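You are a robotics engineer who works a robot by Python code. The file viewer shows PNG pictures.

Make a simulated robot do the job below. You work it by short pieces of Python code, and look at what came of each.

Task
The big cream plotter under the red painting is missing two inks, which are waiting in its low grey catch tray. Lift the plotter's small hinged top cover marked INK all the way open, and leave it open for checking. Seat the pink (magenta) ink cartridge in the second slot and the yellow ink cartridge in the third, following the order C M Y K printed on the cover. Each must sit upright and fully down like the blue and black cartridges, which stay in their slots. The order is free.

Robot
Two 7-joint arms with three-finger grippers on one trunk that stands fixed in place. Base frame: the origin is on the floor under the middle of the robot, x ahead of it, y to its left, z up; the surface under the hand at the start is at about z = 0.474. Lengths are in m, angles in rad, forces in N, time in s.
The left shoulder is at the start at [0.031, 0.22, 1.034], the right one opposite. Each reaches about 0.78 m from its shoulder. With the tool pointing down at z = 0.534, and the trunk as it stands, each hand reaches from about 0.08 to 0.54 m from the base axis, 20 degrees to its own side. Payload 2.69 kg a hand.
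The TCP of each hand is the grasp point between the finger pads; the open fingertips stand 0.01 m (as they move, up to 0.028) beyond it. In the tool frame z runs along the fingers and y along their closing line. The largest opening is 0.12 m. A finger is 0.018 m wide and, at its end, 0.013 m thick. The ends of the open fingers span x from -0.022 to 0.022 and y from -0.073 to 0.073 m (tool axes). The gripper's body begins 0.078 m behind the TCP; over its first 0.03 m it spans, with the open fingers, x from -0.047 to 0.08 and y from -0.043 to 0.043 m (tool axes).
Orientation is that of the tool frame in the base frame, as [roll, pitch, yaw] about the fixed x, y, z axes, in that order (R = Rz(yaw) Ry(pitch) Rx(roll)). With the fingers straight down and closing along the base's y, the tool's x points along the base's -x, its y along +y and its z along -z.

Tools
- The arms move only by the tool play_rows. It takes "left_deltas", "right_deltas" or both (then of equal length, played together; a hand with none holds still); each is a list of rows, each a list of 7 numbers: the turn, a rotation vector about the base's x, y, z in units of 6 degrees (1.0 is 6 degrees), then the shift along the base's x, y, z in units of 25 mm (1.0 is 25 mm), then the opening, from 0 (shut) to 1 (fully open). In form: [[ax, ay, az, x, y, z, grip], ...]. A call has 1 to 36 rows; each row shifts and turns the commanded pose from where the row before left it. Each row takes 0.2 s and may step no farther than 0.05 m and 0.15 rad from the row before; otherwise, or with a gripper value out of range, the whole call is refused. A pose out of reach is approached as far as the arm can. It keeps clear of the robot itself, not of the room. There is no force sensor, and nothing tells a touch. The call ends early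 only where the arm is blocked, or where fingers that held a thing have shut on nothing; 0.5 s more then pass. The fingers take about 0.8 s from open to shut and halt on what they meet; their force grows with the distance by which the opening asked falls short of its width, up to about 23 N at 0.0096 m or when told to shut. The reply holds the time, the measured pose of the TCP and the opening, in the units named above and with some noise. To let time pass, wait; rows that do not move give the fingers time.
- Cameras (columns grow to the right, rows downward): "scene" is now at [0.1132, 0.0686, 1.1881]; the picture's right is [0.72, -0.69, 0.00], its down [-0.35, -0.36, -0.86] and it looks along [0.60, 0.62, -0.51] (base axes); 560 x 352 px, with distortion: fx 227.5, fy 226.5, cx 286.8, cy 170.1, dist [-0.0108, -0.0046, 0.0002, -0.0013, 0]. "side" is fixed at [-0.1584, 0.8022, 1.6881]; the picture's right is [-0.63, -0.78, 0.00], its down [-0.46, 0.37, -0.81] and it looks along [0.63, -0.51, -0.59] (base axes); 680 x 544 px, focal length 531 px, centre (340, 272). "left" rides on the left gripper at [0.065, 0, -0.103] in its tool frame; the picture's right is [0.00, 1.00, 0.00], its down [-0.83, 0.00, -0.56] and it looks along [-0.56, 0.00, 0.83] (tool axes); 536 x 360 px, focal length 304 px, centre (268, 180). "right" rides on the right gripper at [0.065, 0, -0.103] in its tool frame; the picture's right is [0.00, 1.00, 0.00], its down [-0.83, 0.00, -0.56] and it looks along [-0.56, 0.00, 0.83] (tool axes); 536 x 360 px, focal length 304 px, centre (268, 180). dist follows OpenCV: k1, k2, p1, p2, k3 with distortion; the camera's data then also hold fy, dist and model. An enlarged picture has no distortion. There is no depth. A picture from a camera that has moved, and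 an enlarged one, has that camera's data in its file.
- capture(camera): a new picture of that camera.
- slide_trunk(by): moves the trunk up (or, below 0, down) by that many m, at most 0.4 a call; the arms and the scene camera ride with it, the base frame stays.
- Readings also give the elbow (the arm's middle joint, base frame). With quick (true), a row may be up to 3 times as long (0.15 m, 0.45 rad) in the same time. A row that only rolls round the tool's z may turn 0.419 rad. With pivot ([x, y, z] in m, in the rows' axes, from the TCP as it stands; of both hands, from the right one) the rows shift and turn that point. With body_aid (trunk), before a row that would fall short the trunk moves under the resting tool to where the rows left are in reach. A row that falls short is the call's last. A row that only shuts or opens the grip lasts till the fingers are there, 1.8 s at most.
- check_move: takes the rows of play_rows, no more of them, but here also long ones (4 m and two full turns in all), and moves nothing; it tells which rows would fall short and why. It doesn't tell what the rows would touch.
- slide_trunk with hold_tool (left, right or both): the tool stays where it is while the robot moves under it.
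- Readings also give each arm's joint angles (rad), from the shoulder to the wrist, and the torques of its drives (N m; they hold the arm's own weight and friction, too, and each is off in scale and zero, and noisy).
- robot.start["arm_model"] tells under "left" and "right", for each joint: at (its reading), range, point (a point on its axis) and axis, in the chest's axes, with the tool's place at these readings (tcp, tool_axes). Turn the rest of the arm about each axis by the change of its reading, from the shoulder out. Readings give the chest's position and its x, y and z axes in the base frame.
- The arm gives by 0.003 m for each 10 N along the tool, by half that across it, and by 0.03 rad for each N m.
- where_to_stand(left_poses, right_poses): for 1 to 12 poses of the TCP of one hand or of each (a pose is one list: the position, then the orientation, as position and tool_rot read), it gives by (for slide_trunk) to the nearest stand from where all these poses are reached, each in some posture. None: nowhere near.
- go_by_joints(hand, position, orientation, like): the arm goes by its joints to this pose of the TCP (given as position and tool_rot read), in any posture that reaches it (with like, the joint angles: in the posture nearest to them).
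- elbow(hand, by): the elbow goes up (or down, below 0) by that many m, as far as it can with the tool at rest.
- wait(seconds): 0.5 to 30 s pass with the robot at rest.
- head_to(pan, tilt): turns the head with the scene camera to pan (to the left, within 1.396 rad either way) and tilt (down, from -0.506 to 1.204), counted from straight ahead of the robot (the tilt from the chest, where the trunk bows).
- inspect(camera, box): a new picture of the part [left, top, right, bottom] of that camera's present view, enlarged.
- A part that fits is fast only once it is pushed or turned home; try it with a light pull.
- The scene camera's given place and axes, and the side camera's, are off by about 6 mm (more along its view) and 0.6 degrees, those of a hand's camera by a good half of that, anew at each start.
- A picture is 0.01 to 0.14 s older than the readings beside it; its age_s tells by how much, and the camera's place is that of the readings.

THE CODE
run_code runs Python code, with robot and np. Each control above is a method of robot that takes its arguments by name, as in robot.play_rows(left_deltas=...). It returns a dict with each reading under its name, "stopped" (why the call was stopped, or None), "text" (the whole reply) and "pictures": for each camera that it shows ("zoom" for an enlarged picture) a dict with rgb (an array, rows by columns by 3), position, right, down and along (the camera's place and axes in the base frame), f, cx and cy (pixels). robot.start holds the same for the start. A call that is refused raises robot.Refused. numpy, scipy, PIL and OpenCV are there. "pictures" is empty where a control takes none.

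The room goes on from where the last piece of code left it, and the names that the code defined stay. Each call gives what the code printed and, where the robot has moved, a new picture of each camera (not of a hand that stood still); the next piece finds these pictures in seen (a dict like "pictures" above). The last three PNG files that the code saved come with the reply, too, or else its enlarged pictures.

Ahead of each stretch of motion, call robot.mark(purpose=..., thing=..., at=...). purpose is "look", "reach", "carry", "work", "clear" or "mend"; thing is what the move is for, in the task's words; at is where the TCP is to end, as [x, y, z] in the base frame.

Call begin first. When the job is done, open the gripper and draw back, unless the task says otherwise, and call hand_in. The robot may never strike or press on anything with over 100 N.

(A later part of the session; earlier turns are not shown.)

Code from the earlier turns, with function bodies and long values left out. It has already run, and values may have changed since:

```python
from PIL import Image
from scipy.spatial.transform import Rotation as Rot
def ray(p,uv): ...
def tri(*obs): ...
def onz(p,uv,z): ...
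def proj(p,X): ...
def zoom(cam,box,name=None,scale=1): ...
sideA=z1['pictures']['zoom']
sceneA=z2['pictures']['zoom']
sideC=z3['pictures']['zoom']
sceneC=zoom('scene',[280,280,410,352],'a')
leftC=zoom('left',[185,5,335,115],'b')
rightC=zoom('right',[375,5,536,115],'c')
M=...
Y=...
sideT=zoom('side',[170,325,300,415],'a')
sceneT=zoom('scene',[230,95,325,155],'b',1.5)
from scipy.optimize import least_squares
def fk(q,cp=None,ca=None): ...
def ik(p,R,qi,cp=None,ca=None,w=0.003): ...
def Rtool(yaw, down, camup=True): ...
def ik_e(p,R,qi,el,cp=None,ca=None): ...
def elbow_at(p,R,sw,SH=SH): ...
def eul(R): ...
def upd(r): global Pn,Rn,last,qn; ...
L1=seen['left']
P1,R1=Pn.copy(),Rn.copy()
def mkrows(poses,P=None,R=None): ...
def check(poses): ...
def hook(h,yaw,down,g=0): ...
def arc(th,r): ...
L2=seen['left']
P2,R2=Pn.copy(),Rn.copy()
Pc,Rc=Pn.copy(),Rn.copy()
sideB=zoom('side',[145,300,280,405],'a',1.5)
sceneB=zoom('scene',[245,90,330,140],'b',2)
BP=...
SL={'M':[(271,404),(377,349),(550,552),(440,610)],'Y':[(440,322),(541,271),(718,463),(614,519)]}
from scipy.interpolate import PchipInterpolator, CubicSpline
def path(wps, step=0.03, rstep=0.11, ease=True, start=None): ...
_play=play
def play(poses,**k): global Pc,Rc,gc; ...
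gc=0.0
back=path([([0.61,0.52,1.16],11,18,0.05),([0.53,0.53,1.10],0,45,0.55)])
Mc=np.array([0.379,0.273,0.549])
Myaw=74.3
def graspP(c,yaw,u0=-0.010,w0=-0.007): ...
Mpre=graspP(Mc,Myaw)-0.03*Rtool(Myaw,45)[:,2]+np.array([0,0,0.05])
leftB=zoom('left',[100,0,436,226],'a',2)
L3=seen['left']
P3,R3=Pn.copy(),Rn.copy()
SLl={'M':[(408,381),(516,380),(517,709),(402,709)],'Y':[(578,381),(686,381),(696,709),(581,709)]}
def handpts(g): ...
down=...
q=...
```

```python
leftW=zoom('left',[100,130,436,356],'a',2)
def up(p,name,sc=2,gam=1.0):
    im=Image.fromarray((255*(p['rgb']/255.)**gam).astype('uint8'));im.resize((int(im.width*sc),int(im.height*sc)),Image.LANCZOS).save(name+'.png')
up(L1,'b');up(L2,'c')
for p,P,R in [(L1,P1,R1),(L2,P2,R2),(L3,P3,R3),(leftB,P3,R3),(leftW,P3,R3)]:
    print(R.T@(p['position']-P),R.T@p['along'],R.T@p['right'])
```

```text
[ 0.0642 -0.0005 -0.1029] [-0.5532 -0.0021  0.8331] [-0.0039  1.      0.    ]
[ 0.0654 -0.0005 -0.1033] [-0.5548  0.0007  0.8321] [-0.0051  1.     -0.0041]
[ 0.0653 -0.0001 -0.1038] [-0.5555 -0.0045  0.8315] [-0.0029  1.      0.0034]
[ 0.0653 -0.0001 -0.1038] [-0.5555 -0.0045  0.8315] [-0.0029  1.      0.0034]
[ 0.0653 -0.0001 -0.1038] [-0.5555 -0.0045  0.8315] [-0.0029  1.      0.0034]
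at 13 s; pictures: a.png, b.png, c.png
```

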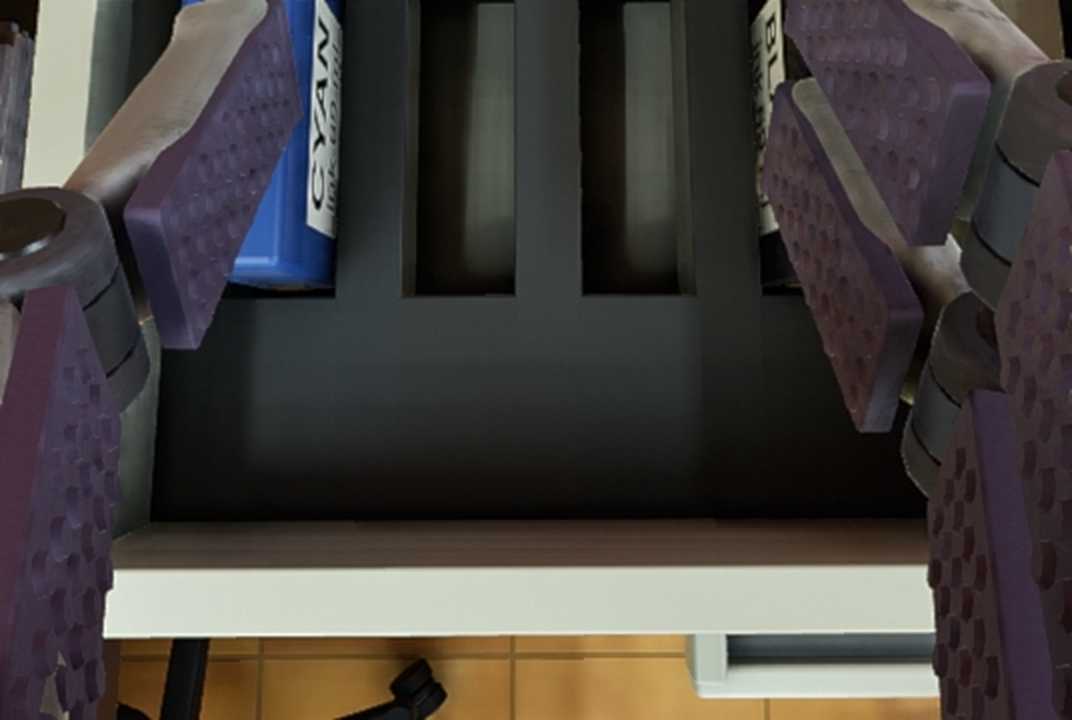

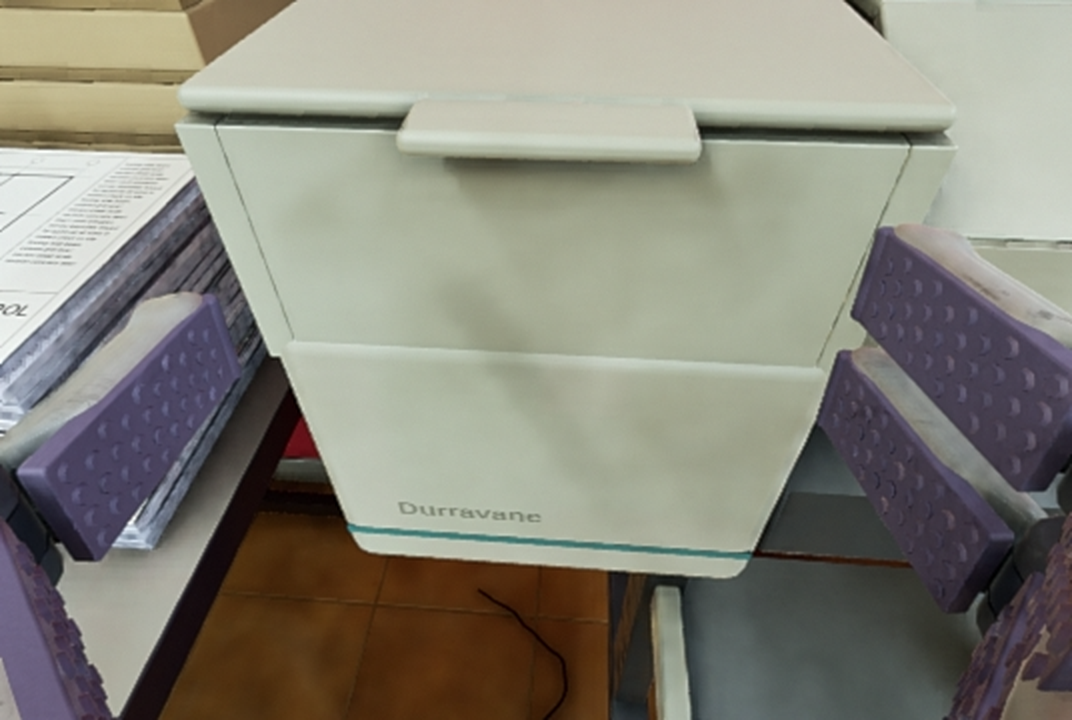

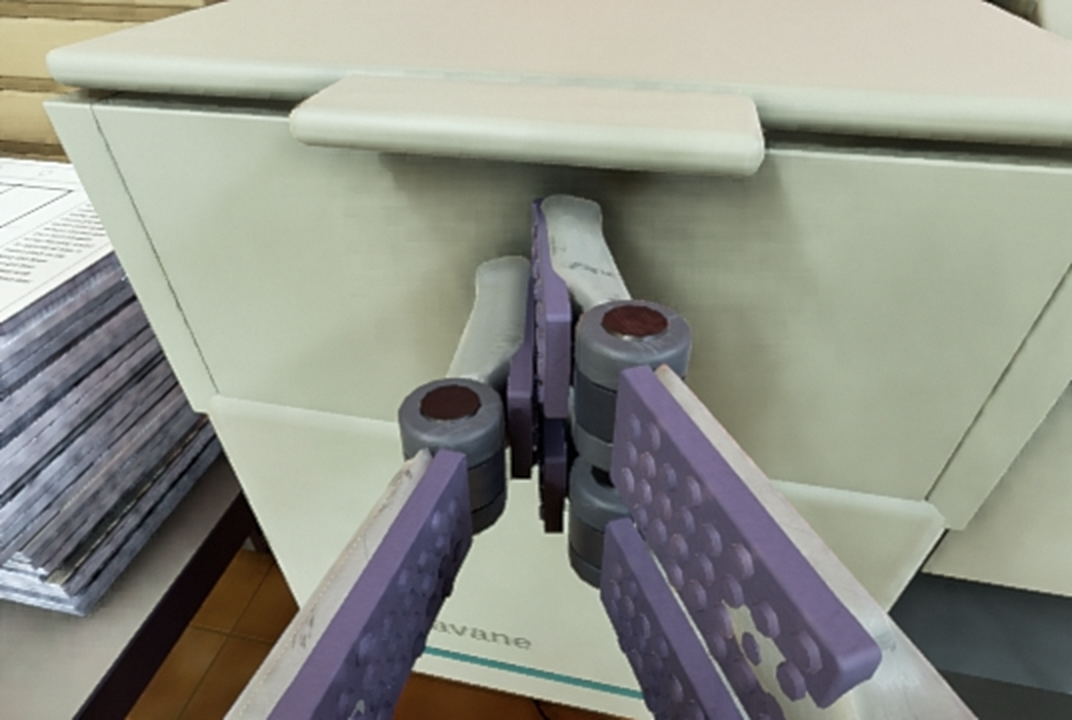

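```python
def sc(uv,k): return np.array(uv,float)/k
OBS=[] # (point, mount, view, pic, uv, sigma px in pic)
def add(pt,mount,view,pic,uv,sig=1.5): OBS.append((pt,mount,view,{k:v for k,v in pic.items() if k!='rgb'},np.array(uv,float),sig))
for D,pre_ in ((M,'m'),(Y,'y')):
    for k,v in D.items():
        for (mt,vw,pic),uv in zip([('left','L0',leftC),('right','R0',rightC),('scene','C0',sceneC),('side','S',sideC)],v): add(pre_+k,mt,vw,pic,uv,3)
for n,a,b,c,d,sg in [('tabOL',(282,353),(130,181),(398,137),(292,118),4),('tabOR',(488,241),(291,241),(700,143),(763,143),4),
   ('seamL',(71,424),(75,146),(215,124),(91,103),1.5),('seamR',(606,137),(503,314),(910,145),None,1.5),('cornL',(36,446),(55,141),(176,123),(44,100),2),('cornR',(637,124),(540,322),(958,146),None,2),
   ('seamRb',(621,313),None,(817,366),(926,499),2)]:
    add(n,'side','S',sideT,a,sg)
    if b: add(n,'scene','C0',sceneT,sc(b,1.5),sg)
    add(n,'left','L1',L1,sc(c,2),sg/2)
    if d: add(n,'left','L2',L2,sc(d,2),sg/2)
add('seamLb','side','S',sideA,(324,411));add('seamLb','scene','C0',sceneT,sc((99,399),1.5),2);add('seamLb','left','L1',L1,sc((295,340),2),1);add('seamLb','left','L2',L2,sc((219,394),2),1)
add('tealL','side','S',sideA,(341,510));add('tealL','scene','C0',sceneA,(136,252));add('tealL','left','L1',L1,sc((348,527),2),1)
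add('tealR','side','S',sideA,(533,390));add('tealR','scene','C0',sceneA,(241,323));add('tealR','left','L1',L1,sc((752,556),2),1)
for n,(a,b) in BP.items():
    if n[:2] in('C_','K_'):
        add(n,'side','S',sideB,sc(a,1.5),3);add(n,'scene','Cb',sceneB,sc(b,2),3)
for n,uv in zip(['C_BL','C_BR','C_FR'],[(191,323),(294,323),(275,678)]): add(n,'left','L3',leftB,sc(uv,2),2)
for k in 'MY':
    for i,(a,b) in enumerate(zip(SL[k],SLl[k])):
        add(f's{k}{i}','side','S',sideB,sc(a,1.5),1.5);add(f's{k}{i}','left','L3',leftB,sc(b,2),1)
add('sM0','scene','Cb',sceneB,sc((638,452),2),1.5)
add('floorBR','side','S',sideB,sc((639,73),1.5),2);add('floorBR','left','L3',leftB,sc((891,202),2),1)
add('floorBL','scene','Cb',sceneB,sc((620,348),2),2);add('floorBL','left','L3',leftB,sc((199,205),2),1)
add('wallmid','left','L3',leftW,sc((536,635),2),1)
from scipy.sparse import lil_matrix
def corr(pic,m,v=np.zeros(6)):
    A=np.c_[pic['right'],pic['down'],pic['along']];d=m+v
    B=A@Rot.from_rotvec(d[3:]).as_matrix();o=dict(pic);o.update(position=np.array(pic['position'])+A@d[:3],right=B[:,0],down=B[:,1],along=B[:,2]);return o
PRI={'side':[.004,.004,.007,.007,.007,.007],'scene':[.004,.004,.007,.007,.007,.007],'left':[.0025,.0025,.004,.004,.004,.004],'right':[.0025,.0025,.004,.004,.004,.004]}
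def BA(verbose=True,extra=None):
    pts=sorted({o[0] for o in OBS});views=sorted({o[2] for o in OBS});ms=list(PRI)
    X0=[]
    for n in pts:
        ob=[(o[3],o[4]) for o in OBS if o[0]==n]
        X0.append(tri(*ob)[0] if len(ob)>1 else onz(*ob[0],1.0))
    A=np.array([np.c_[o[3]['right'],o[3]['down'],o[3]['along']] for o in OBS]);O=np.array([o[3]['position'] for o in OBS])
    D=np.array([A[i].T@ray(o[3],o[4])[1] for i,o in enumerate(OBS)]);xy=D[:,:2]/D[:,2:];w=np.array([o[3]['f']/o[5] for o in OBS])
    im=np.array([ms.index(o[1]) for o in OBS]);iv=np.array([views.index(o[2]) for o in OBS]);ip=np.array([pts.index(o[0]) for o in OBS])
    def un(x): return x[:24].reshape(4,6),x[24:24+6*len(views)].reshape(-1,6),x[24+6*len(views):].reshape(-1,3)
    def f(x):
        m,v,X=un(x);d=m[im]+v[iv]
        c=np.einsum('nji,nj->ni',A,X[ip]-O)-d[:,:3];c=Rot.from_rotvec(d[:,3:]).inv().apply(c)
        res=[((c[:,:2]/c[:,2:]-xy)*w[:,None]).ravel(),(m/np.array([PRI[k] for k in ms])).ravel(),(v/np.array([.0005]*3+[.002]*3)).ravel()]
        G=dict(zip(pts,X))
        res.append((G['wallmid']-(G['seamL']+G['seamR'])/2)[[0,2]]/0.0003)
        zs=np.array([G[n][2] for n in pts if n[:2] in('sM','sY') or n[:5]=='floor']);res.append((zs-zs.mean())/0.0003)
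        res.append(np.array([G['seamL'][2]-G['seamR'][2],*(G['seamL']-G['seamLb'])[:2],*(G['seamR']-G['seamRb'])[:2]])/0.0005)
        if extra: res.append(extra(G))
        return np.concatenate(res)
    r=least_squares(f,np.r_[np.zeros(24+6*len(views)),np.ravel(X0)],loss='soft_l1',f_scale=2,x_scale=0.003)
    m,v,X=un(r.x)
    if verbose:
        print('cost',r.cost,len(r.fun))
        for k,a in zip(ms,m): print(k,a)
        for k,a in zip(views,v): print(k,a)
        e=np.linalg.norm(r.fun[:2*len(OBS)].reshape(-1,2),axis=1)
        print([(OBS[i][0],OBS[i][2],round(e[i],1)) for i in np.argsort(-e)[:8]])
    return dict(zip(ms,m)),dict(zip(views,v)),dict(zip(pts,X))
MO,VO,G=BA()
for k,v in G.items(): print(k,v)
```

```text
cost 23.63575882464615 305
side [ 0.0024  0.0016 -0.0038  0.0001  0.005   0.0017]
scene [-0.0033 -0.     -0.0048 -0.0035 -0.0028 -0.006 ]
left [ 0.0012 -0.0031  0.0071  0.0004  0.0016 -0.0006]
right [ 0.0008  0.0012  0.0002 -0.002   0.0012  0.0018]
C0 [ 0.     -0.0001 -0.      0.0003  0.0003 -0.0002]
Cb [-0.      0.0001  0.     -0.0006 -0.0005 -0.0003]
L0 [-0.      0.0001  0.     -0.0006 -0.0001  0.0001]
L1 [-0.0001 -0.0003 -0.0007  0.0011 -0.0007  0.0002]
L2 [-0.0003  0.0002  0.0004 -0.0006 -0.0006 -0.0002]
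L3 [ 0.0004 -0.0001  0.0003  0.0002  0.002  -0.0002]
R0 [ 0.      0.      0.     -0.0005  0.0003  0.0004]
S [ 0.      0.     -0.      0.      0.0004  0.0001]
[('seamR', 'S', np.float64(2.4)), ('tealR', 'S', np.float64(1.7)), ('seamR', 'C0', np.float64(1.3)), ('seamRb', 'S', np.float64(1.2)), ('mAt', 'S', np.float64(1.1)), ('seamLb', 'S', np.float64(1.0)), ('mMb', 'R0', np.float64(0.9)), ('seamL', 'S', np.float64(0.8))]
C_BL [0.6095 0.6116 0.9984]
C_BR [0.6088 0.5872 0.9991]
C_FL [0.5261 0.6109 0.9989]
C_FR [0.5257 0.5874 0.999 ]
K_BL [0.6086 0.4673 0.9986]
K_BR [0.6081 0.4434 0.9989]
K_FL [0.5249 0.4662 0.999 ]
K_FR [0.5249 0.4431 0.9995]
cornL [0.452  0.6414 1.0045]
cornR [0.4519 0.412  1.0044]
floorBL [0.6699 0.6297 0.9509]
floorBR [0.6703 0.4249 0.9509]
mAb [0.4023 0.3109 0.5524]
mAt [0.3788 0.317  0.5532]
mMb [0.3794 0.2308 0.5532]
mMt [0.3563 0.2367 0.5522]
sM0 [0.6141 0.5664 0.9509]
sM1 [0.6146 0.5357 0.951 ]
sM2 [0.5215 0.5357 0.9509]
sM3 [0.5215 0.5662 0.9509]
sY0 [0.614  0.518  0.9509]
sY1 [0.6142 0.4874 0.9509]
sY2 [0.5214 0.4877 0.951 ]
sY3 [0.5214 0.5182 0.9509]
seamL [0.4524 0.6292 1.0046]
seamLb [0.4522 0.6295 0.9162]
seamR [0.4515 0.425  1.0044]
seamRb [0.4513 0.4247 0.9176]
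tabOL [0.4307 0.5655 1.0115]
tabOR [0.43   0.4873 1.0125]
tealL [0.4506 0.6383 0.7763]
tealR [0.4497 0.4168 0.7772]
wallmid [0.4518 0.5306 1.0045]
yWb [0.5314 0.098  0.552 ]
yWt [0.5249 0.1218 0.5517]
yYb [0.4507 0.0758 0.5534]
yYt [0.4445 0.0991 0.5527]
at 13 s; pictures: none, as the robot has not moved
```

```python
Mc=np.mean([G[k] for k in('mAb','mAt','mMb','mMt')],0);d=G['mAb']+G['mAt']-G['mMb']-G['mMt'];Myaw=np.degrees(np.arctan2(d[1],d[0]))
Yc=np.mean([G[k] for k in('yWb','yWt','yYb','yYt')],0);d=G['yWb']+G['yWt']-G['yYb']-G['yYt'];Yyaw=np.degrees(np.arctan2(d[1],d[0]))
print(Mc,Myaw,Yc,Yyaw)
Mpre=graspP(Mc,Myaw)+np.array([0,0,0.06])-0.008*Rtool(Myaw,45)[:,2]
down=path([([0.42,0.505,1.085],18,45,0.55),([0.362,0.46,0.99],45,45,0.55),([0.36,0.34,0.77],68,45,0.55),(Mpre,Myaw,45,0.55)],step=0.04,rstep=0.12)
q=qn.copy();ok=True
for P,R,g in down:
    T=P+handpts(g)@R.T;q,e=ik(P,R,q);pts=fk(q)[2]
    cl=np.maximum(0.452-T[:,0],T[:,2]-1.005).min();ok&=cl>0.02
    print(P,round(cl,3),q.round(2),pts[3])
t=robot.check_move(left_deltas=mkrows(down))['text'];print(t,ok)
if ok and 'every row is in reach' in t:
    robot.mark(purpose='reach',thing='magenta ink cartridge',at=graspP(Mc,Myaw).tolist())
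    r=play(down)
    leftM=zoom('left',[100,50,436,276],'a',2)
```

```text
[0.3792 0.2739 0.5527] 74.20516888607648 [0.4879 0.0987 0.5524] 15.552198087742758
[0.5084 0.5265 1.0995] 0.061 [2.73 1.22 1.22 1.22 1.66 1.3  0.02] [0.1211 0.4853 1.1203]
[0.4695 0.5192 1.096 ] 0.057 [2.81 1.35 1.23 1.48 1.52 1.4  0.23] [0.0921 0.4992 1.0995]
[0.4329 0.5098 1.0891] 0.05 [2.87 1.46 1.26 1.7  1.41 1.51 0.44] [0.072  0.5068 1.079 ]
[0.4087 0.4998 1.0789] 0.04 [2.88 1.51 1.27 1.87 1.32 1.61 0.63] [0.0627 0.5095 1.067 ]
[0.3899 0.4903 1.0606] 0.038 [2.88 1.55 1.26 2.02 1.25 1.69 0.82] [0.0566 0.5111 1.0567]
[0.3745 0.48   1.0361] 0.028 [2.85 1.58 1.23 2.15 1.18 1.75 1.01] [0.053  0.5119 1.0487]
[0.3639 0.4673 1.0057] 0.032 [2.8  1.58 1.18 2.27 1.12 1.8  1.23] [0.0543 0.5119 1.0463]
[0.3616 0.4499 0.9703] 0.034 [2.72 1.53 1.11 2.35 1.05 1.82 1.48] [0.0663 0.5103 1.0538]
[0.361  0.4311 0.9353] 0.034 [2.62 1.44 1.04 2.4  1.01 1.83 1.73] [0.0869 0.5061 1.0652]
[0.3606 0.4119 0.9005] 0.034 [2.51 1.33 0.99 2.41 0.98 1.83 1.97] [0.1157 0.4976 1.0757]
[0.3603 0.3925 0.8658] 0.035 [2.38 1.2  0.96 2.4  0.96 1.83 2.19] [0.1502 0.4839 1.0804]
[0.3601 0.3732 0.8311] 0.036 [2.25 1.07 0.95 2.37 0.95 1.82 2.39] [0.1856 0.4656 1.0761]
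[0.36   0.354  0.7962] 0.036 [2.13 0.95 0.95 2.31 0.94 1.82 2.55] [0.2176 0.4444 1.0632]
[0.3601 0.3353 0.7611] 0.037 [2.01 0.84 0.95 2.23 0.93 1.81 2.67] [0.2438 0.4216 1.0439]
[0.3616 0.317  0.7259] 0.036 [1.89 0.73 0.96 2.13 0.92 1.79 2.76] [0.264  0.3977 1.0208]
[0.3648 0.2988 0.6907] 0.033 [1.79 0.63 0.97 2.01 0.92 1.77 2.82] [0.2784 0.3728 0.9958]
[0.369  0.2809 0.6555] 0.029 [1.7  0.53 0.97 1.87 0.91 1.73 2.85] [0.2874 0.3474 0.9702]
[0.3728 0.2667 0.6273] 0.026 [1.63 0.45 0.98 1.75 0.9  1.7  2.86] [0.2909 0.3264 0.9496]
[0.375  0.2588 0.6114] 0.024 [1.59 0.41 0.98 1.67 0.9  1.68 2.86] [0.2916 0.3143 0.9381]
every row is in reach True
t: 16.9
left_position: [0.3739, 0.2582, 0.6077]
left_tool_rot: [-3.135, -0.778, 1.293]
left_width: 0.0659
left_joint angles: [1.52, 0.44, 1.059, 1.669, 0.836, 1.719, 2.819]
left_joint torques: [12.82, 0.38, 4.73, 1.3, -0.46, 1.01, 0.06]
left_elbow: [0.2829, 0.3235, 0.9273]
right_position: [0.3441, -0.2198, 1.1376]
right_tool_rot: [-3.141, 0.001, 3.141]
right_width: 0.1199
right_joint angles: [2.964, 0.663, 1.133, 1.492, -0.775, -1.925, 0.784]
right_joint torques: [9.2, -3.79, 5.52, -3.14, 0.09, -0.04, -0.04]
right_elbow: [0.1577, -0.377, 1.2445]
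left joints allow a turn about the tool's z of: [6.109, -1.222]
trunk travel left (down, up): [-0.399, 0.039]
chest position: [0.0126, 0.0011, 1.0394]
chest axes: [[0.9525, 0.0, -0.3046], [0.0, 1.0, 0.0], [0.3046, 0.0, 0.9525]]
head pan, tilt: [0.803, 0.529]
stopped None err [-0.0011 -0.0006 -0.0037] [-0.0058  0.0065  0.0025]
at 17 s; pictures: scene, left, side, a.png
```

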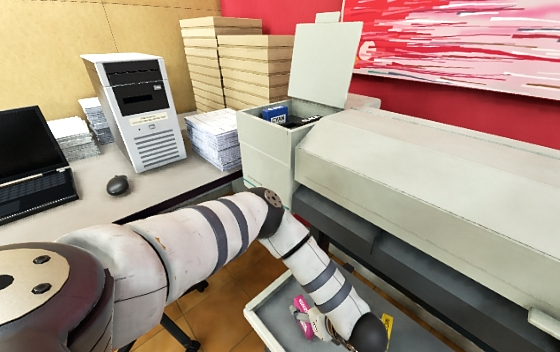

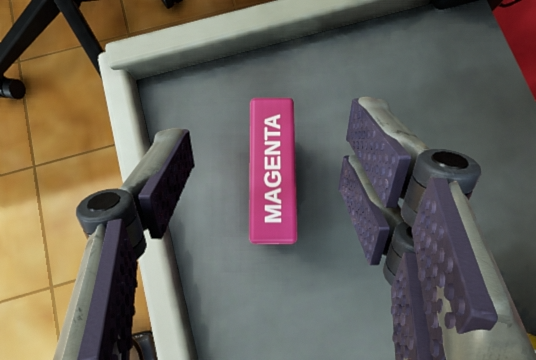

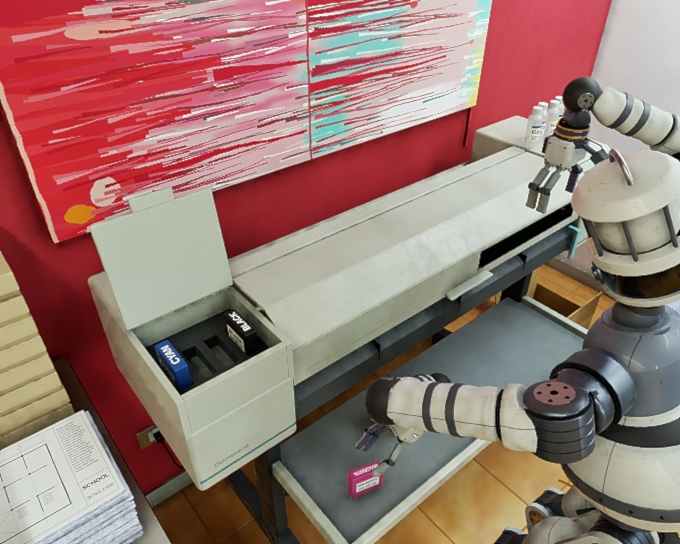

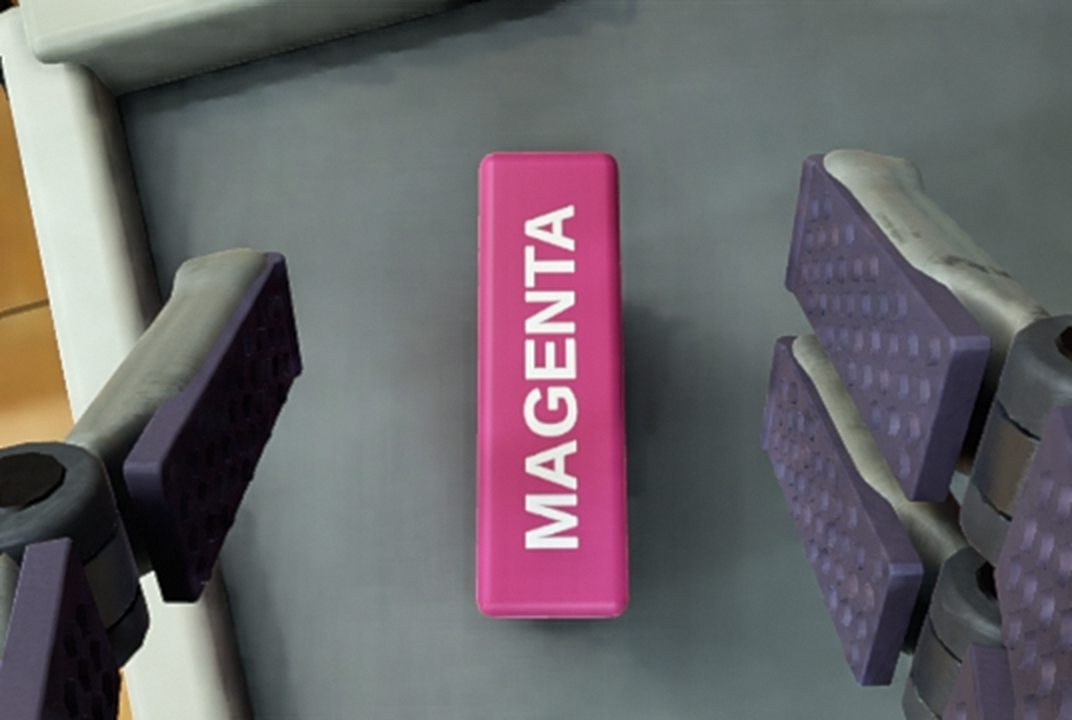

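```python
P4,R4=Pn.copy(),Rn.copy()
lm=corr(leftM,MO['left'])
for z in (0.549,0.5527,0.556):
    c=np.array([onz(lm,sc(uv,2),z-0.002) for uv in [(479,152),(618,152),(629,617),(476,617)]])
    d=c[0]+c[1]-c[2]-c[3];print(z,c.mean(0),np.degrees(np.arctan2(d[1],d[0])),np.linalg.norm(d)/2,np.linalg.norm(c[0]-c[1]),np.linalg.norm(c[2]-c[3]), Rn.T@(c.mean(0)-Pn))
# cartridge height from side view
sC=corr(sideC,MO['side'])
for h in (0.07,0.075,0.08): print(h,proj(sC,G['mAt']-[0,0,h]),proj(sC,G['mMt']-[0,0,h]),proj(sC,G['yYt']-[0,0,h]))
print(robot.capture(camera='left').keys())
```

```text
0.549 [0.3814 0.2758 0.547 ] 74.4481069562941 0.08846242305423113 0.027012674767085628 0.027113031868473685 [-0.0291  0.0028  0.0565]
0.5527 [0.3812 0.275  0.5507] 74.44810695629408 0.08659318232255249 0.026441887870198723 0.02654012439230396 [-0.0271  0.0027  0.0533]
0.556 [0.3809 0.2742 0.554 ] 74.44810695629408 0.08492602166997412 0.025932807664867052 0.02602915285950402 [-0.0253  0.0027  0.0504]
0.07 [223.0959 489.2861] [350.0648 437.9345] [411.7383 220.4853]
0.075 [222.9687 494.079 ] [349.6595 442.7401] [411.2434 225.3149]
0.08 [222.8421 498.8503] [349.2561 447.5245] [410.7506 230.1249]
dict_keys(['stopped', 'text', 'taken', 'pictures'])
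at 17 s; pictures: none, as the robot has not moved
```

```python
Mc=np.array([0.381,0.2744,0.555]);Myaw=74.3
gp=graspP(Mc,Myaw,-0.008,-0.008)
robot.mark(purpose='reach',thing='magenta ink cartridge',at=gp.tolist())
ps=path([(gp+[0.0008,0.0005,0.003],Myaw,45,0.38)],step=0.02)
ps+=[(ps[-1][0],ps[-1][1],0.0)]
r=play(ps)
leftM=zoom('left',[100,30,436,330],'a',2)
sideM=zoom('side',[320,410,440,510],'b',1.5)
```

```text
t: 19.4
left_position: [0.3794, 0.2675, 0.5466]
left_tool_rot: [-3.136, -0.783, 1.292]
left_width: 0.0265
left_joint angles: [1.396, 0.365, 1.023, 1.414, 0.775, 1.567, 2.782]
left_joint torques: [12.18, -0.02, 4.21, 1.33, -0.34, 1.03, -0.03]
left_elbow: [0.2722, 0.3009, 0.8916]
right_position: [0.3442, -0.2198, 1.1374]
right_tool_rot: [-3.141, 0.001, 3.141]
right_width: 0.1199
right_joint angles: [2.964, 0.663, 1.133, 1.492, -0.775, -1.925, 0.784]
right_joint torques: [9.74, -3.88, 5.59, -3.1, 0.08, -0.06, -0.05]
right_elbow: [0.1577, -0.377, 1.2445]
left joints allow a turn about the tool's z of: [6.109, -1.047]
trunk travel left (down, up): [-0.399, 0.039]
chest position: [0.0126, 0.0011, 1.0394]
chest axes: [[0.9525, 0.0, -0.3047], [0.0, 1.0, 0.0], [0.3047, 0.0, 0.9525]]
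head pan, tilt: [0.803, 0.529]
stopped None err [-0.0002  0.0003 -0.0034] [-0.0012  0.0045 -0.0008]
at 19 s; pictures: scene, left, side, a.png, b.png
```

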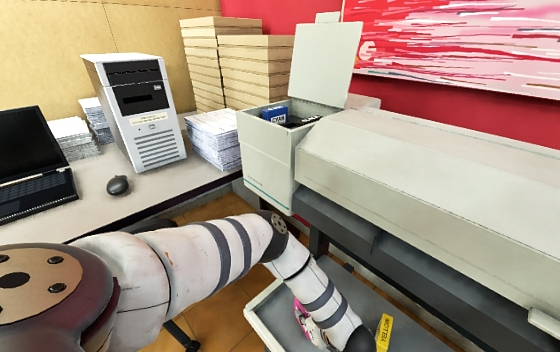

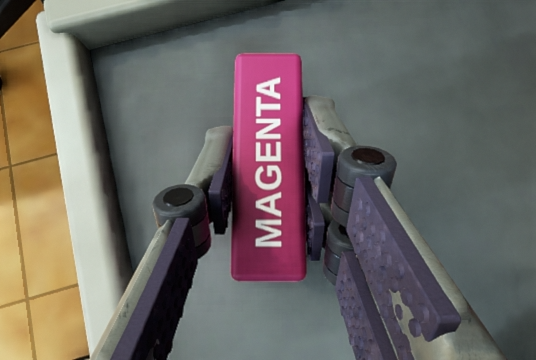

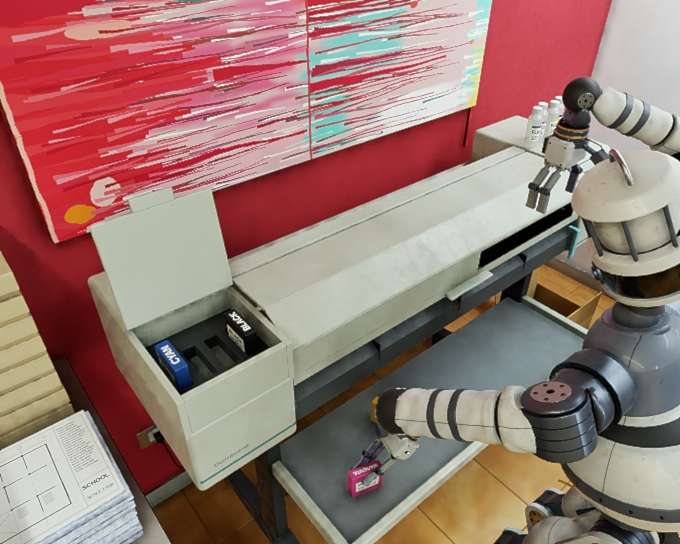

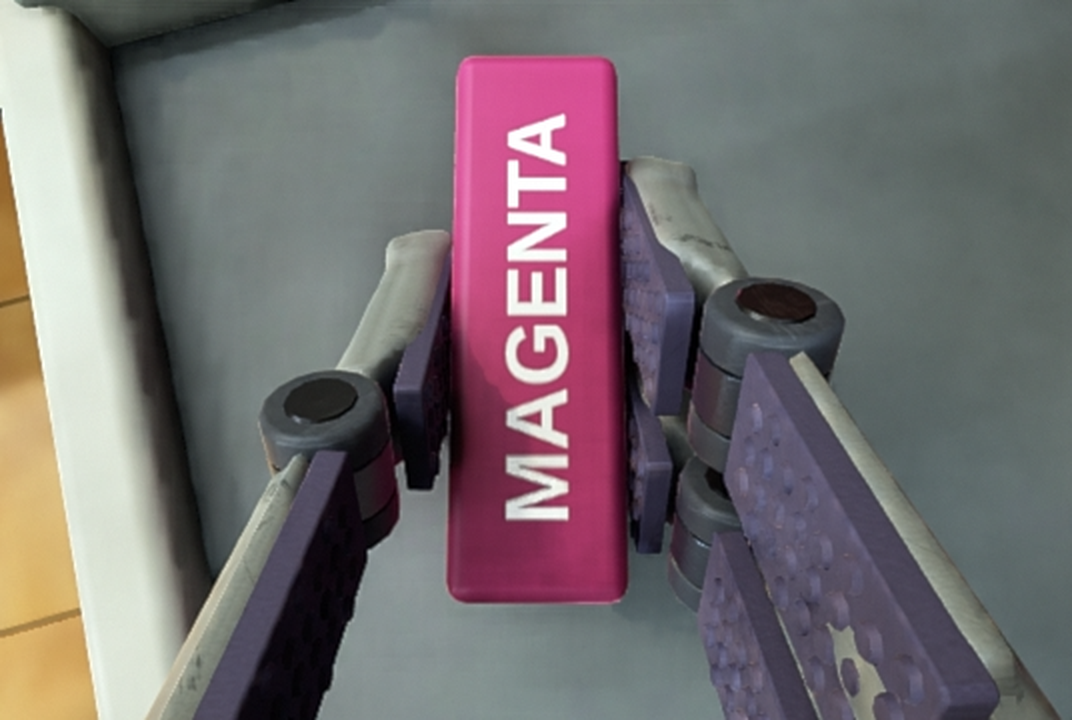

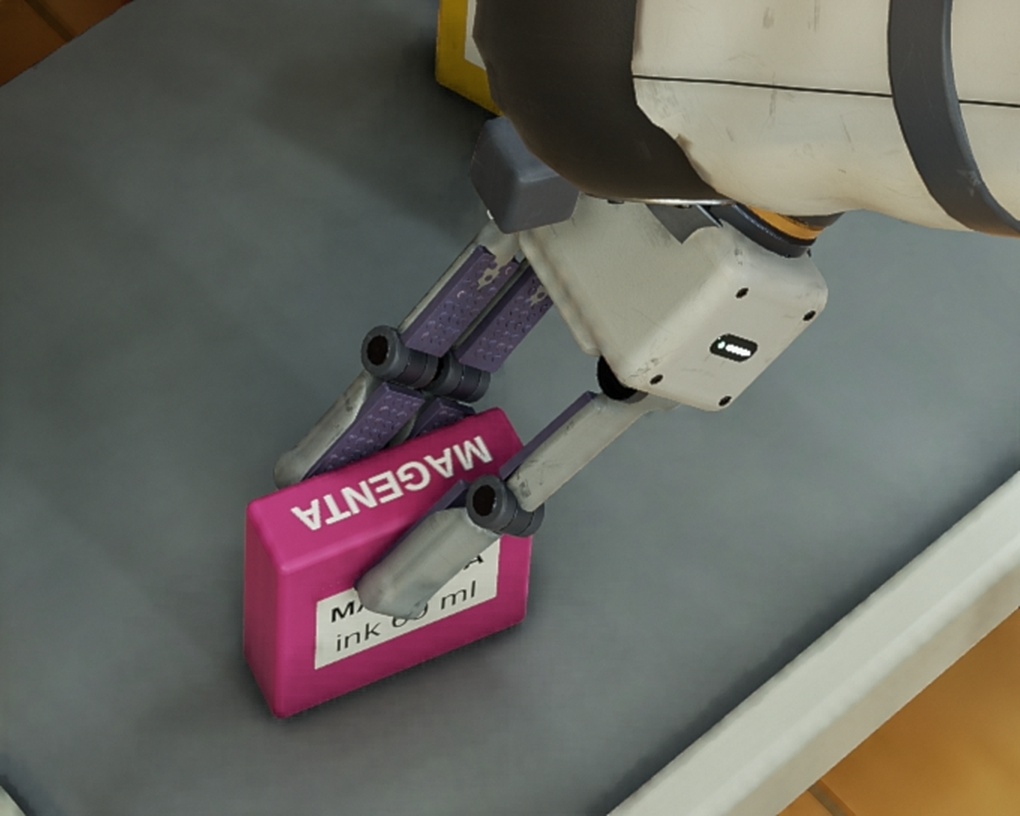

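```python
P5,R5=Pn.copy(),Rn.copy()
lm=corr(leftM,MO['left']);sm=corr(sideM,MO['side'])
for n,a,b in [('pairK',(776,302),(378,350)),('thumbK',(322,400),(484,500)),('At',(457,55),(282,572)),('Ab',(617,55),(246,502)),('Mb',(628,603),(500,406)),('thumbtip',(448,232),(358,580))]:
    X,e=tri((lm,sc(a,2)),(sm,sc(b,1.5)));print(n,X,e,Rn.T@(X-Pn))
    if n[-1]=='K':
        dep=(X-lm['position'])@lm['along']
        for u in ((845,700) if n=='pairK' else (260,388)): 
            o,d=ray(lm,(u/2,(a[1]+12)/2));print('   edge',Rn.T@(o+d*dep/(d@lm['along'])-Pn))
c=np.array([onz(lm,sc(uv,2),0.553) for uv in [(457,55),(617,55),(628,603),(446,603)]])
d=c[0]+c[1]-c[2]-c[3];print(c.mean(0),np.degrees(np.arctan2(d[1],d[0])),np.linalg.norm(d)/2,np.linalg.norm(c[0]-c[1]),np.linalg.norm(c[2]-c[3]), Rn.T@(c.mean(0)-Pn))
```

```text
pairK [0.4057 0.2595 0.5798] [0.001, 0.001] [ 0.0231  0.0273 -0.024 ]
   edge [ 0.0224  0.036  -0.0245]
   edge [ 0.0224  0.0197 -0.0245]
thumbK [0.3523 0.2648 0.5704] [0.0003, 0.0003] [ 0.0096 -0.0254 -0.0238]
   edge [ 0.0087 -0.0329 -0.0245]
   edge [ 0.0086 -0.0171 -0.0245]
At [0.381  0.3175 0.5527] [0.0008, 0.0008] [ 0.0387 -0.0121  0.0299]
Ab [0.4056 0.3105 0.5523] [0.0011, 0.0011] [0.0384 0.0135 0.0302]
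Mb [0.3834 0.228  0.5469] [0.0001, 0.0001] [-0.0259  0.0146 -0.0263]
thumbtip [0.3719 0.2951 0.5369] [0.0004, 0.0004] [ 0.0106 -0.0147  0.0242]
[0.3824 0.2733 0.553 ] 74.05129373431328 0.08486063821788582 0.025891890859621222 0.02543366339763423 [ 0.0091  0.0013 -0.    ]
at 19 s; pictures: none, as the robot has not moved
```

```python
R45=Rtool(0,45)
offM=np.array([0.0064,-0.0013,0.0084]) # top centre from TCP at heading 0
def cartpts(off): return np.array([R45.T@(off+[u,v,w]) for u in np.linspace(-.0425,.0425,9) for v in(-.013,.013) for w in (0,-0.08)])
def wallclear(T):
    dx=np.maximum(np.maximum(0.452-T[:,0],T[:,0]-0.465),0);dz=np.maximum(T[:,2]-1.005,0);return np.hypot(dx,dz).min()
slotM=np.mean([G[f'sM{i}'] for i in range(4)],0);slotY=np.mean([G[f'sY{i}'] for i in range(4)],0);print(slotM,slotY)
hov=slotM+[0,0,0.08+0.013]-offM
up_=path([([0.373,0.275,0.64],74,45,0),([0.36,0.34,0.78],68,45,0),([0.365,0.47,1.0],45,45,0),([0.395,0.52,1.093],26,45,0),([0.47,0.546,1.105],6,45,0),([0.535,hov[1],1.088],0,45,0),(hov,0,45,0)],step=0.036,rstep=0.11)
q=qn.copy();ok=True
for P,R,g in up_:
    T=P+np.r_[handpts(0.3),cartpts(offM)]@R.T;q,e=ik(P,R,q);pts=fk(q)[2]
    cl=wallclear(T);ok&=cl>0.018
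    print(P,round(cl,3),q.round(2),pts[3])
t=robot.check_move(left_deltas=mkrows(up_))['text'];print(t,ok)
if ok and 'every row is in reach' in t:
    robot.mark(purpose='carry',thing='magenta ink cartridge',at=(np.r_[slotM[:2],1.001]-offM).tolist())
    r=play(up_)
    leftM=zoom('left',[100,30,436,330],'a',2)
    sideM=zoom('side',[145,290,280,405],'b',1.5)
    sceneM=zoom('scene',[240,70,335,140],'c',2)
```

```text
[0.5679 0.551  0.9509] [0.5678 0.5028 0.9509]
[0.3783 0.2676 0.5692] 0.035 [1.45 0.4  1.03 1.52 0.79 1.62 2.8 ] [0.2771 0.3118 0.9037]
[0.3758 0.2704 0.604 ] 0.037 [1.52 0.46 1.05 1.66 0.82 1.7  2.81] [0.2807 0.3282 0.9246]
[0.3731 0.2748 0.6386] 0.04 [1.59 0.52 1.06 1.79 0.85 1.76 2.81] [0.2816 0.3439 0.9453]
[0.3697 0.2833 0.6722] 0.043 [1.67 0.59 1.07 1.92 0.88 1.81 2.8 ] [0.2787 0.3616 0.9662]
[0.3659 0.2974 0.704 ] 0.046 [1.74 0.67 1.08 2.03 0.89 1.85 2.77] [0.2705 0.3827 0.9871]
[0.3625 0.3143 0.7344] 0.049 [1.82 0.77 1.08 2.14 0.9  1.87 2.71] [0.2572 0.4048 1.0074]
[0.3603 0.3317 0.7647] 0.051 [1.91 0.87 1.08 2.23 0.9  1.89 2.63] [0.2393 0.4264 1.0264]
[0.36   0.3482 0.7955] 0.05 [2.   0.97 1.09 2.3  0.91 1.9  2.52] [0.218  0.4458 1.0429]
[0.3602 0.3653 0.8261] 0.049 [2.09 1.07 1.11 2.36 0.92 1.9  2.39] [0.1926 0.4639 1.0554]
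[0.3605 0.3831 0.8562] 0.048 [2.18 1.18 1.14 2.39 0.93 1.9  2.23] [0.1638 0.4799 1.0627]
[0.3611 0.4013 0.886 ] 0.047 [2.27 1.29 1.18 2.41 0.95 1.89 2.05] [0.1342 0.4928 1.0643]
[0.3618 0.4197 0.9158] 0.046 [2.35 1.39 1.23 2.4  0.97 1.87 1.85] [0.1066 0.5019 1.0616]
[0.3627 0.438  0.9456] 0.044 [2.43 1.47 1.29 2.37 1.01 1.85 1.65] [0.0838 0.5075 1.0565]
[0.3639 0.456  0.9755] 0.042 [2.49 1.53 1.36 2.32 1.05 1.83 1.45] [0.0671 0.5104 1.0515]
[0.3654 0.4732 1.0059] 0.041 [2.56 1.57 1.42 2.25 1.1  1.81 1.25] [0.0569 0.5116 1.0487]
[0.3704 0.4885 1.037 ] 0.035 [2.61 1.57 1.47 2.14 1.16 1.79 1.06] [0.0549 0.5117 1.051 ]
[0.3792 0.5032 1.0674] 0.024 [2.65 1.54 1.51 2.01 1.21 1.76 0.87] [0.0583 0.5109 1.0577]
[0.3912 0.5167 1.09  ] 0.017 [2.68 1.51 1.54 1.87 1.27 1.72 0.68] [0.0634 0.5097 1.065 ]
[0.4059 0.5269 1.0971] 0.021 [2.67 1.5  1.54 1.75 1.32 1.65 0.51] [0.0672 0.5088 1.0688]
[0.4253 0.5351 1.1015] 0.025 [2.66 1.46 1.53 1.61 1.38 1.57 0.35] [0.0755 0.5068 1.0756]
[0.4506 0.5422 1.1043] 0.028 [2.62 1.39 1.53 1.45 1.46 1.5  0.18] [0.0904 0.5023 1.0863]
[0.4844 0.548  1.1038] 0.027 [2.56 1.29 1.52 1.24 1.54 1.42 0.  ] [0.1151 0.493  1.1002]
[0.5182 0.5515 1.0957] 0.025 [ 2.49  1.19  1.53  1.04  1.61  1.36 -0.14] [0.1426 0.4803 1.1099]
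[0.5462 0.5523 1.0762] 0.045 [ 2.41  1.12  1.52  0.92  1.65  1.28 -0.21] [0.1637 0.4703 1.1098]
[0.5578 0.5523 1.0508] 0.057 [ 2.35  1.13  1.52  0.93  1.67  1.21 -0.21] [0.1671 0.4711 1.1004]
[0.5615 0.5523 1.0355] 0.053 [ 2.31  1.14  1.51  0.95  1.68  1.18 -0.21] [0.1662 0.4732 1.0942]
every row is in reach False
at 19 s; pictures: scene, side
```

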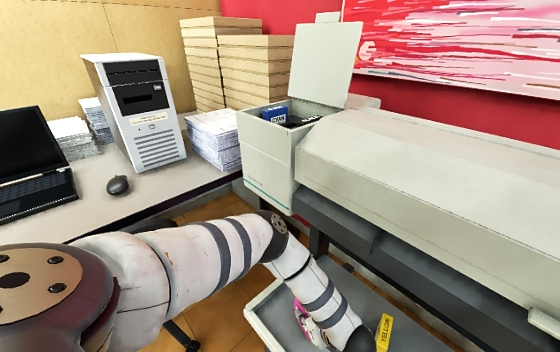

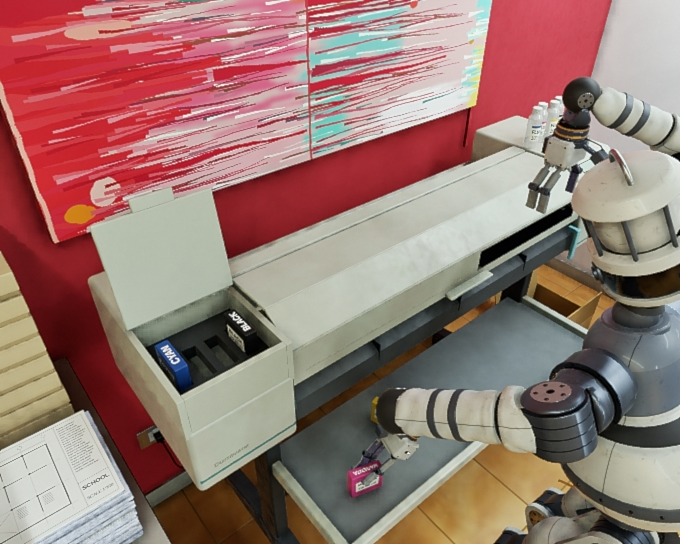

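```python
up_=path([([0.373,0.275,0.64],74,45,0),([0.36,0.34,0.78],68,45,0),([0.362,0.47,1.0],45,45,0),([0.388,0.52,1.098],26,45,0),([0.47,0.546,1.11],6,45,0),([0.537,hov[1],1.09],0,45,0),(hov,0,45,0)],step=0.036,rstep=0.11)
cl=min(wallclear(P+np.r_[handpts(0.3),cartpts(offM)]@R.T) for P,R,g in up_)
t=robot.check_move(left_deltas=mkrows(up_))['text'];print(t,cl)
if cl>0.02 and 'every row is in reach' in t:
    robot.mark(purpose='carry',thing='magenta ink cartridge',at=(np.r_[slotM[:2],1.001]-offM).tolist())
    r=play(up_)
    leftM=zoom('left',[100,30,436,330],'a',2)
    sideM=zoom('side',[145,290,280,405],'b',1.5)
    sceneM=zoom('scene',[240,70,335,140],'c',2)
```

```text
every row is in reach 0.025473169056418186
t: 25.1
left_position: [0.5618, 0.5544, 1.0343]
left_tool_rot: [-3.137, -0.779, -0.002]
left_width: 0.0259
left_joint angles: [2.327, 1.129, 1.478, 0.929, 1.696, 1.173, -0.222]
left_joint torques: [11.87, -7.02, 7.23, 0.61, 0.26, -1.04, -0.05]
left_elbow: [0.1675, 0.4685, 1.0933]
right_position: [0.3442, -0.2198, 1.1375]
right_tool_rot: [-3.141, 0.001, 3.141]
right_width: 0.1199
right_joint angles: [2.964, 0.663, 1.133, 1.492, -0.775, -1.925, 0.784]
right_joint torques: [9.16, -4.23, 5.49, -3.14, 0.08, -0.05, -0.06]
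right_elbow: [0.1577, -0.377, 1.2445]
left joints allow a turn about the tool's z of: [2.793, -3.142]
trunk travel left (down, up): [-0.399, 0.039]
chest position: [0.0127, 0.0011, 1.0393]
chest axes: [[0.9524, 0.0, -0.305], [0.0, 1.0, 0.0], [0.305, 0.0, 0.9524]]
head pan, tilt: [0.803, 0.529]
stopped None err [ 0.0003  0.0021 -0.0012] [0.0033 0.0064 0.0012]
at 25 s; pictures: scene, left, side, a.png, b.png, c.png
```

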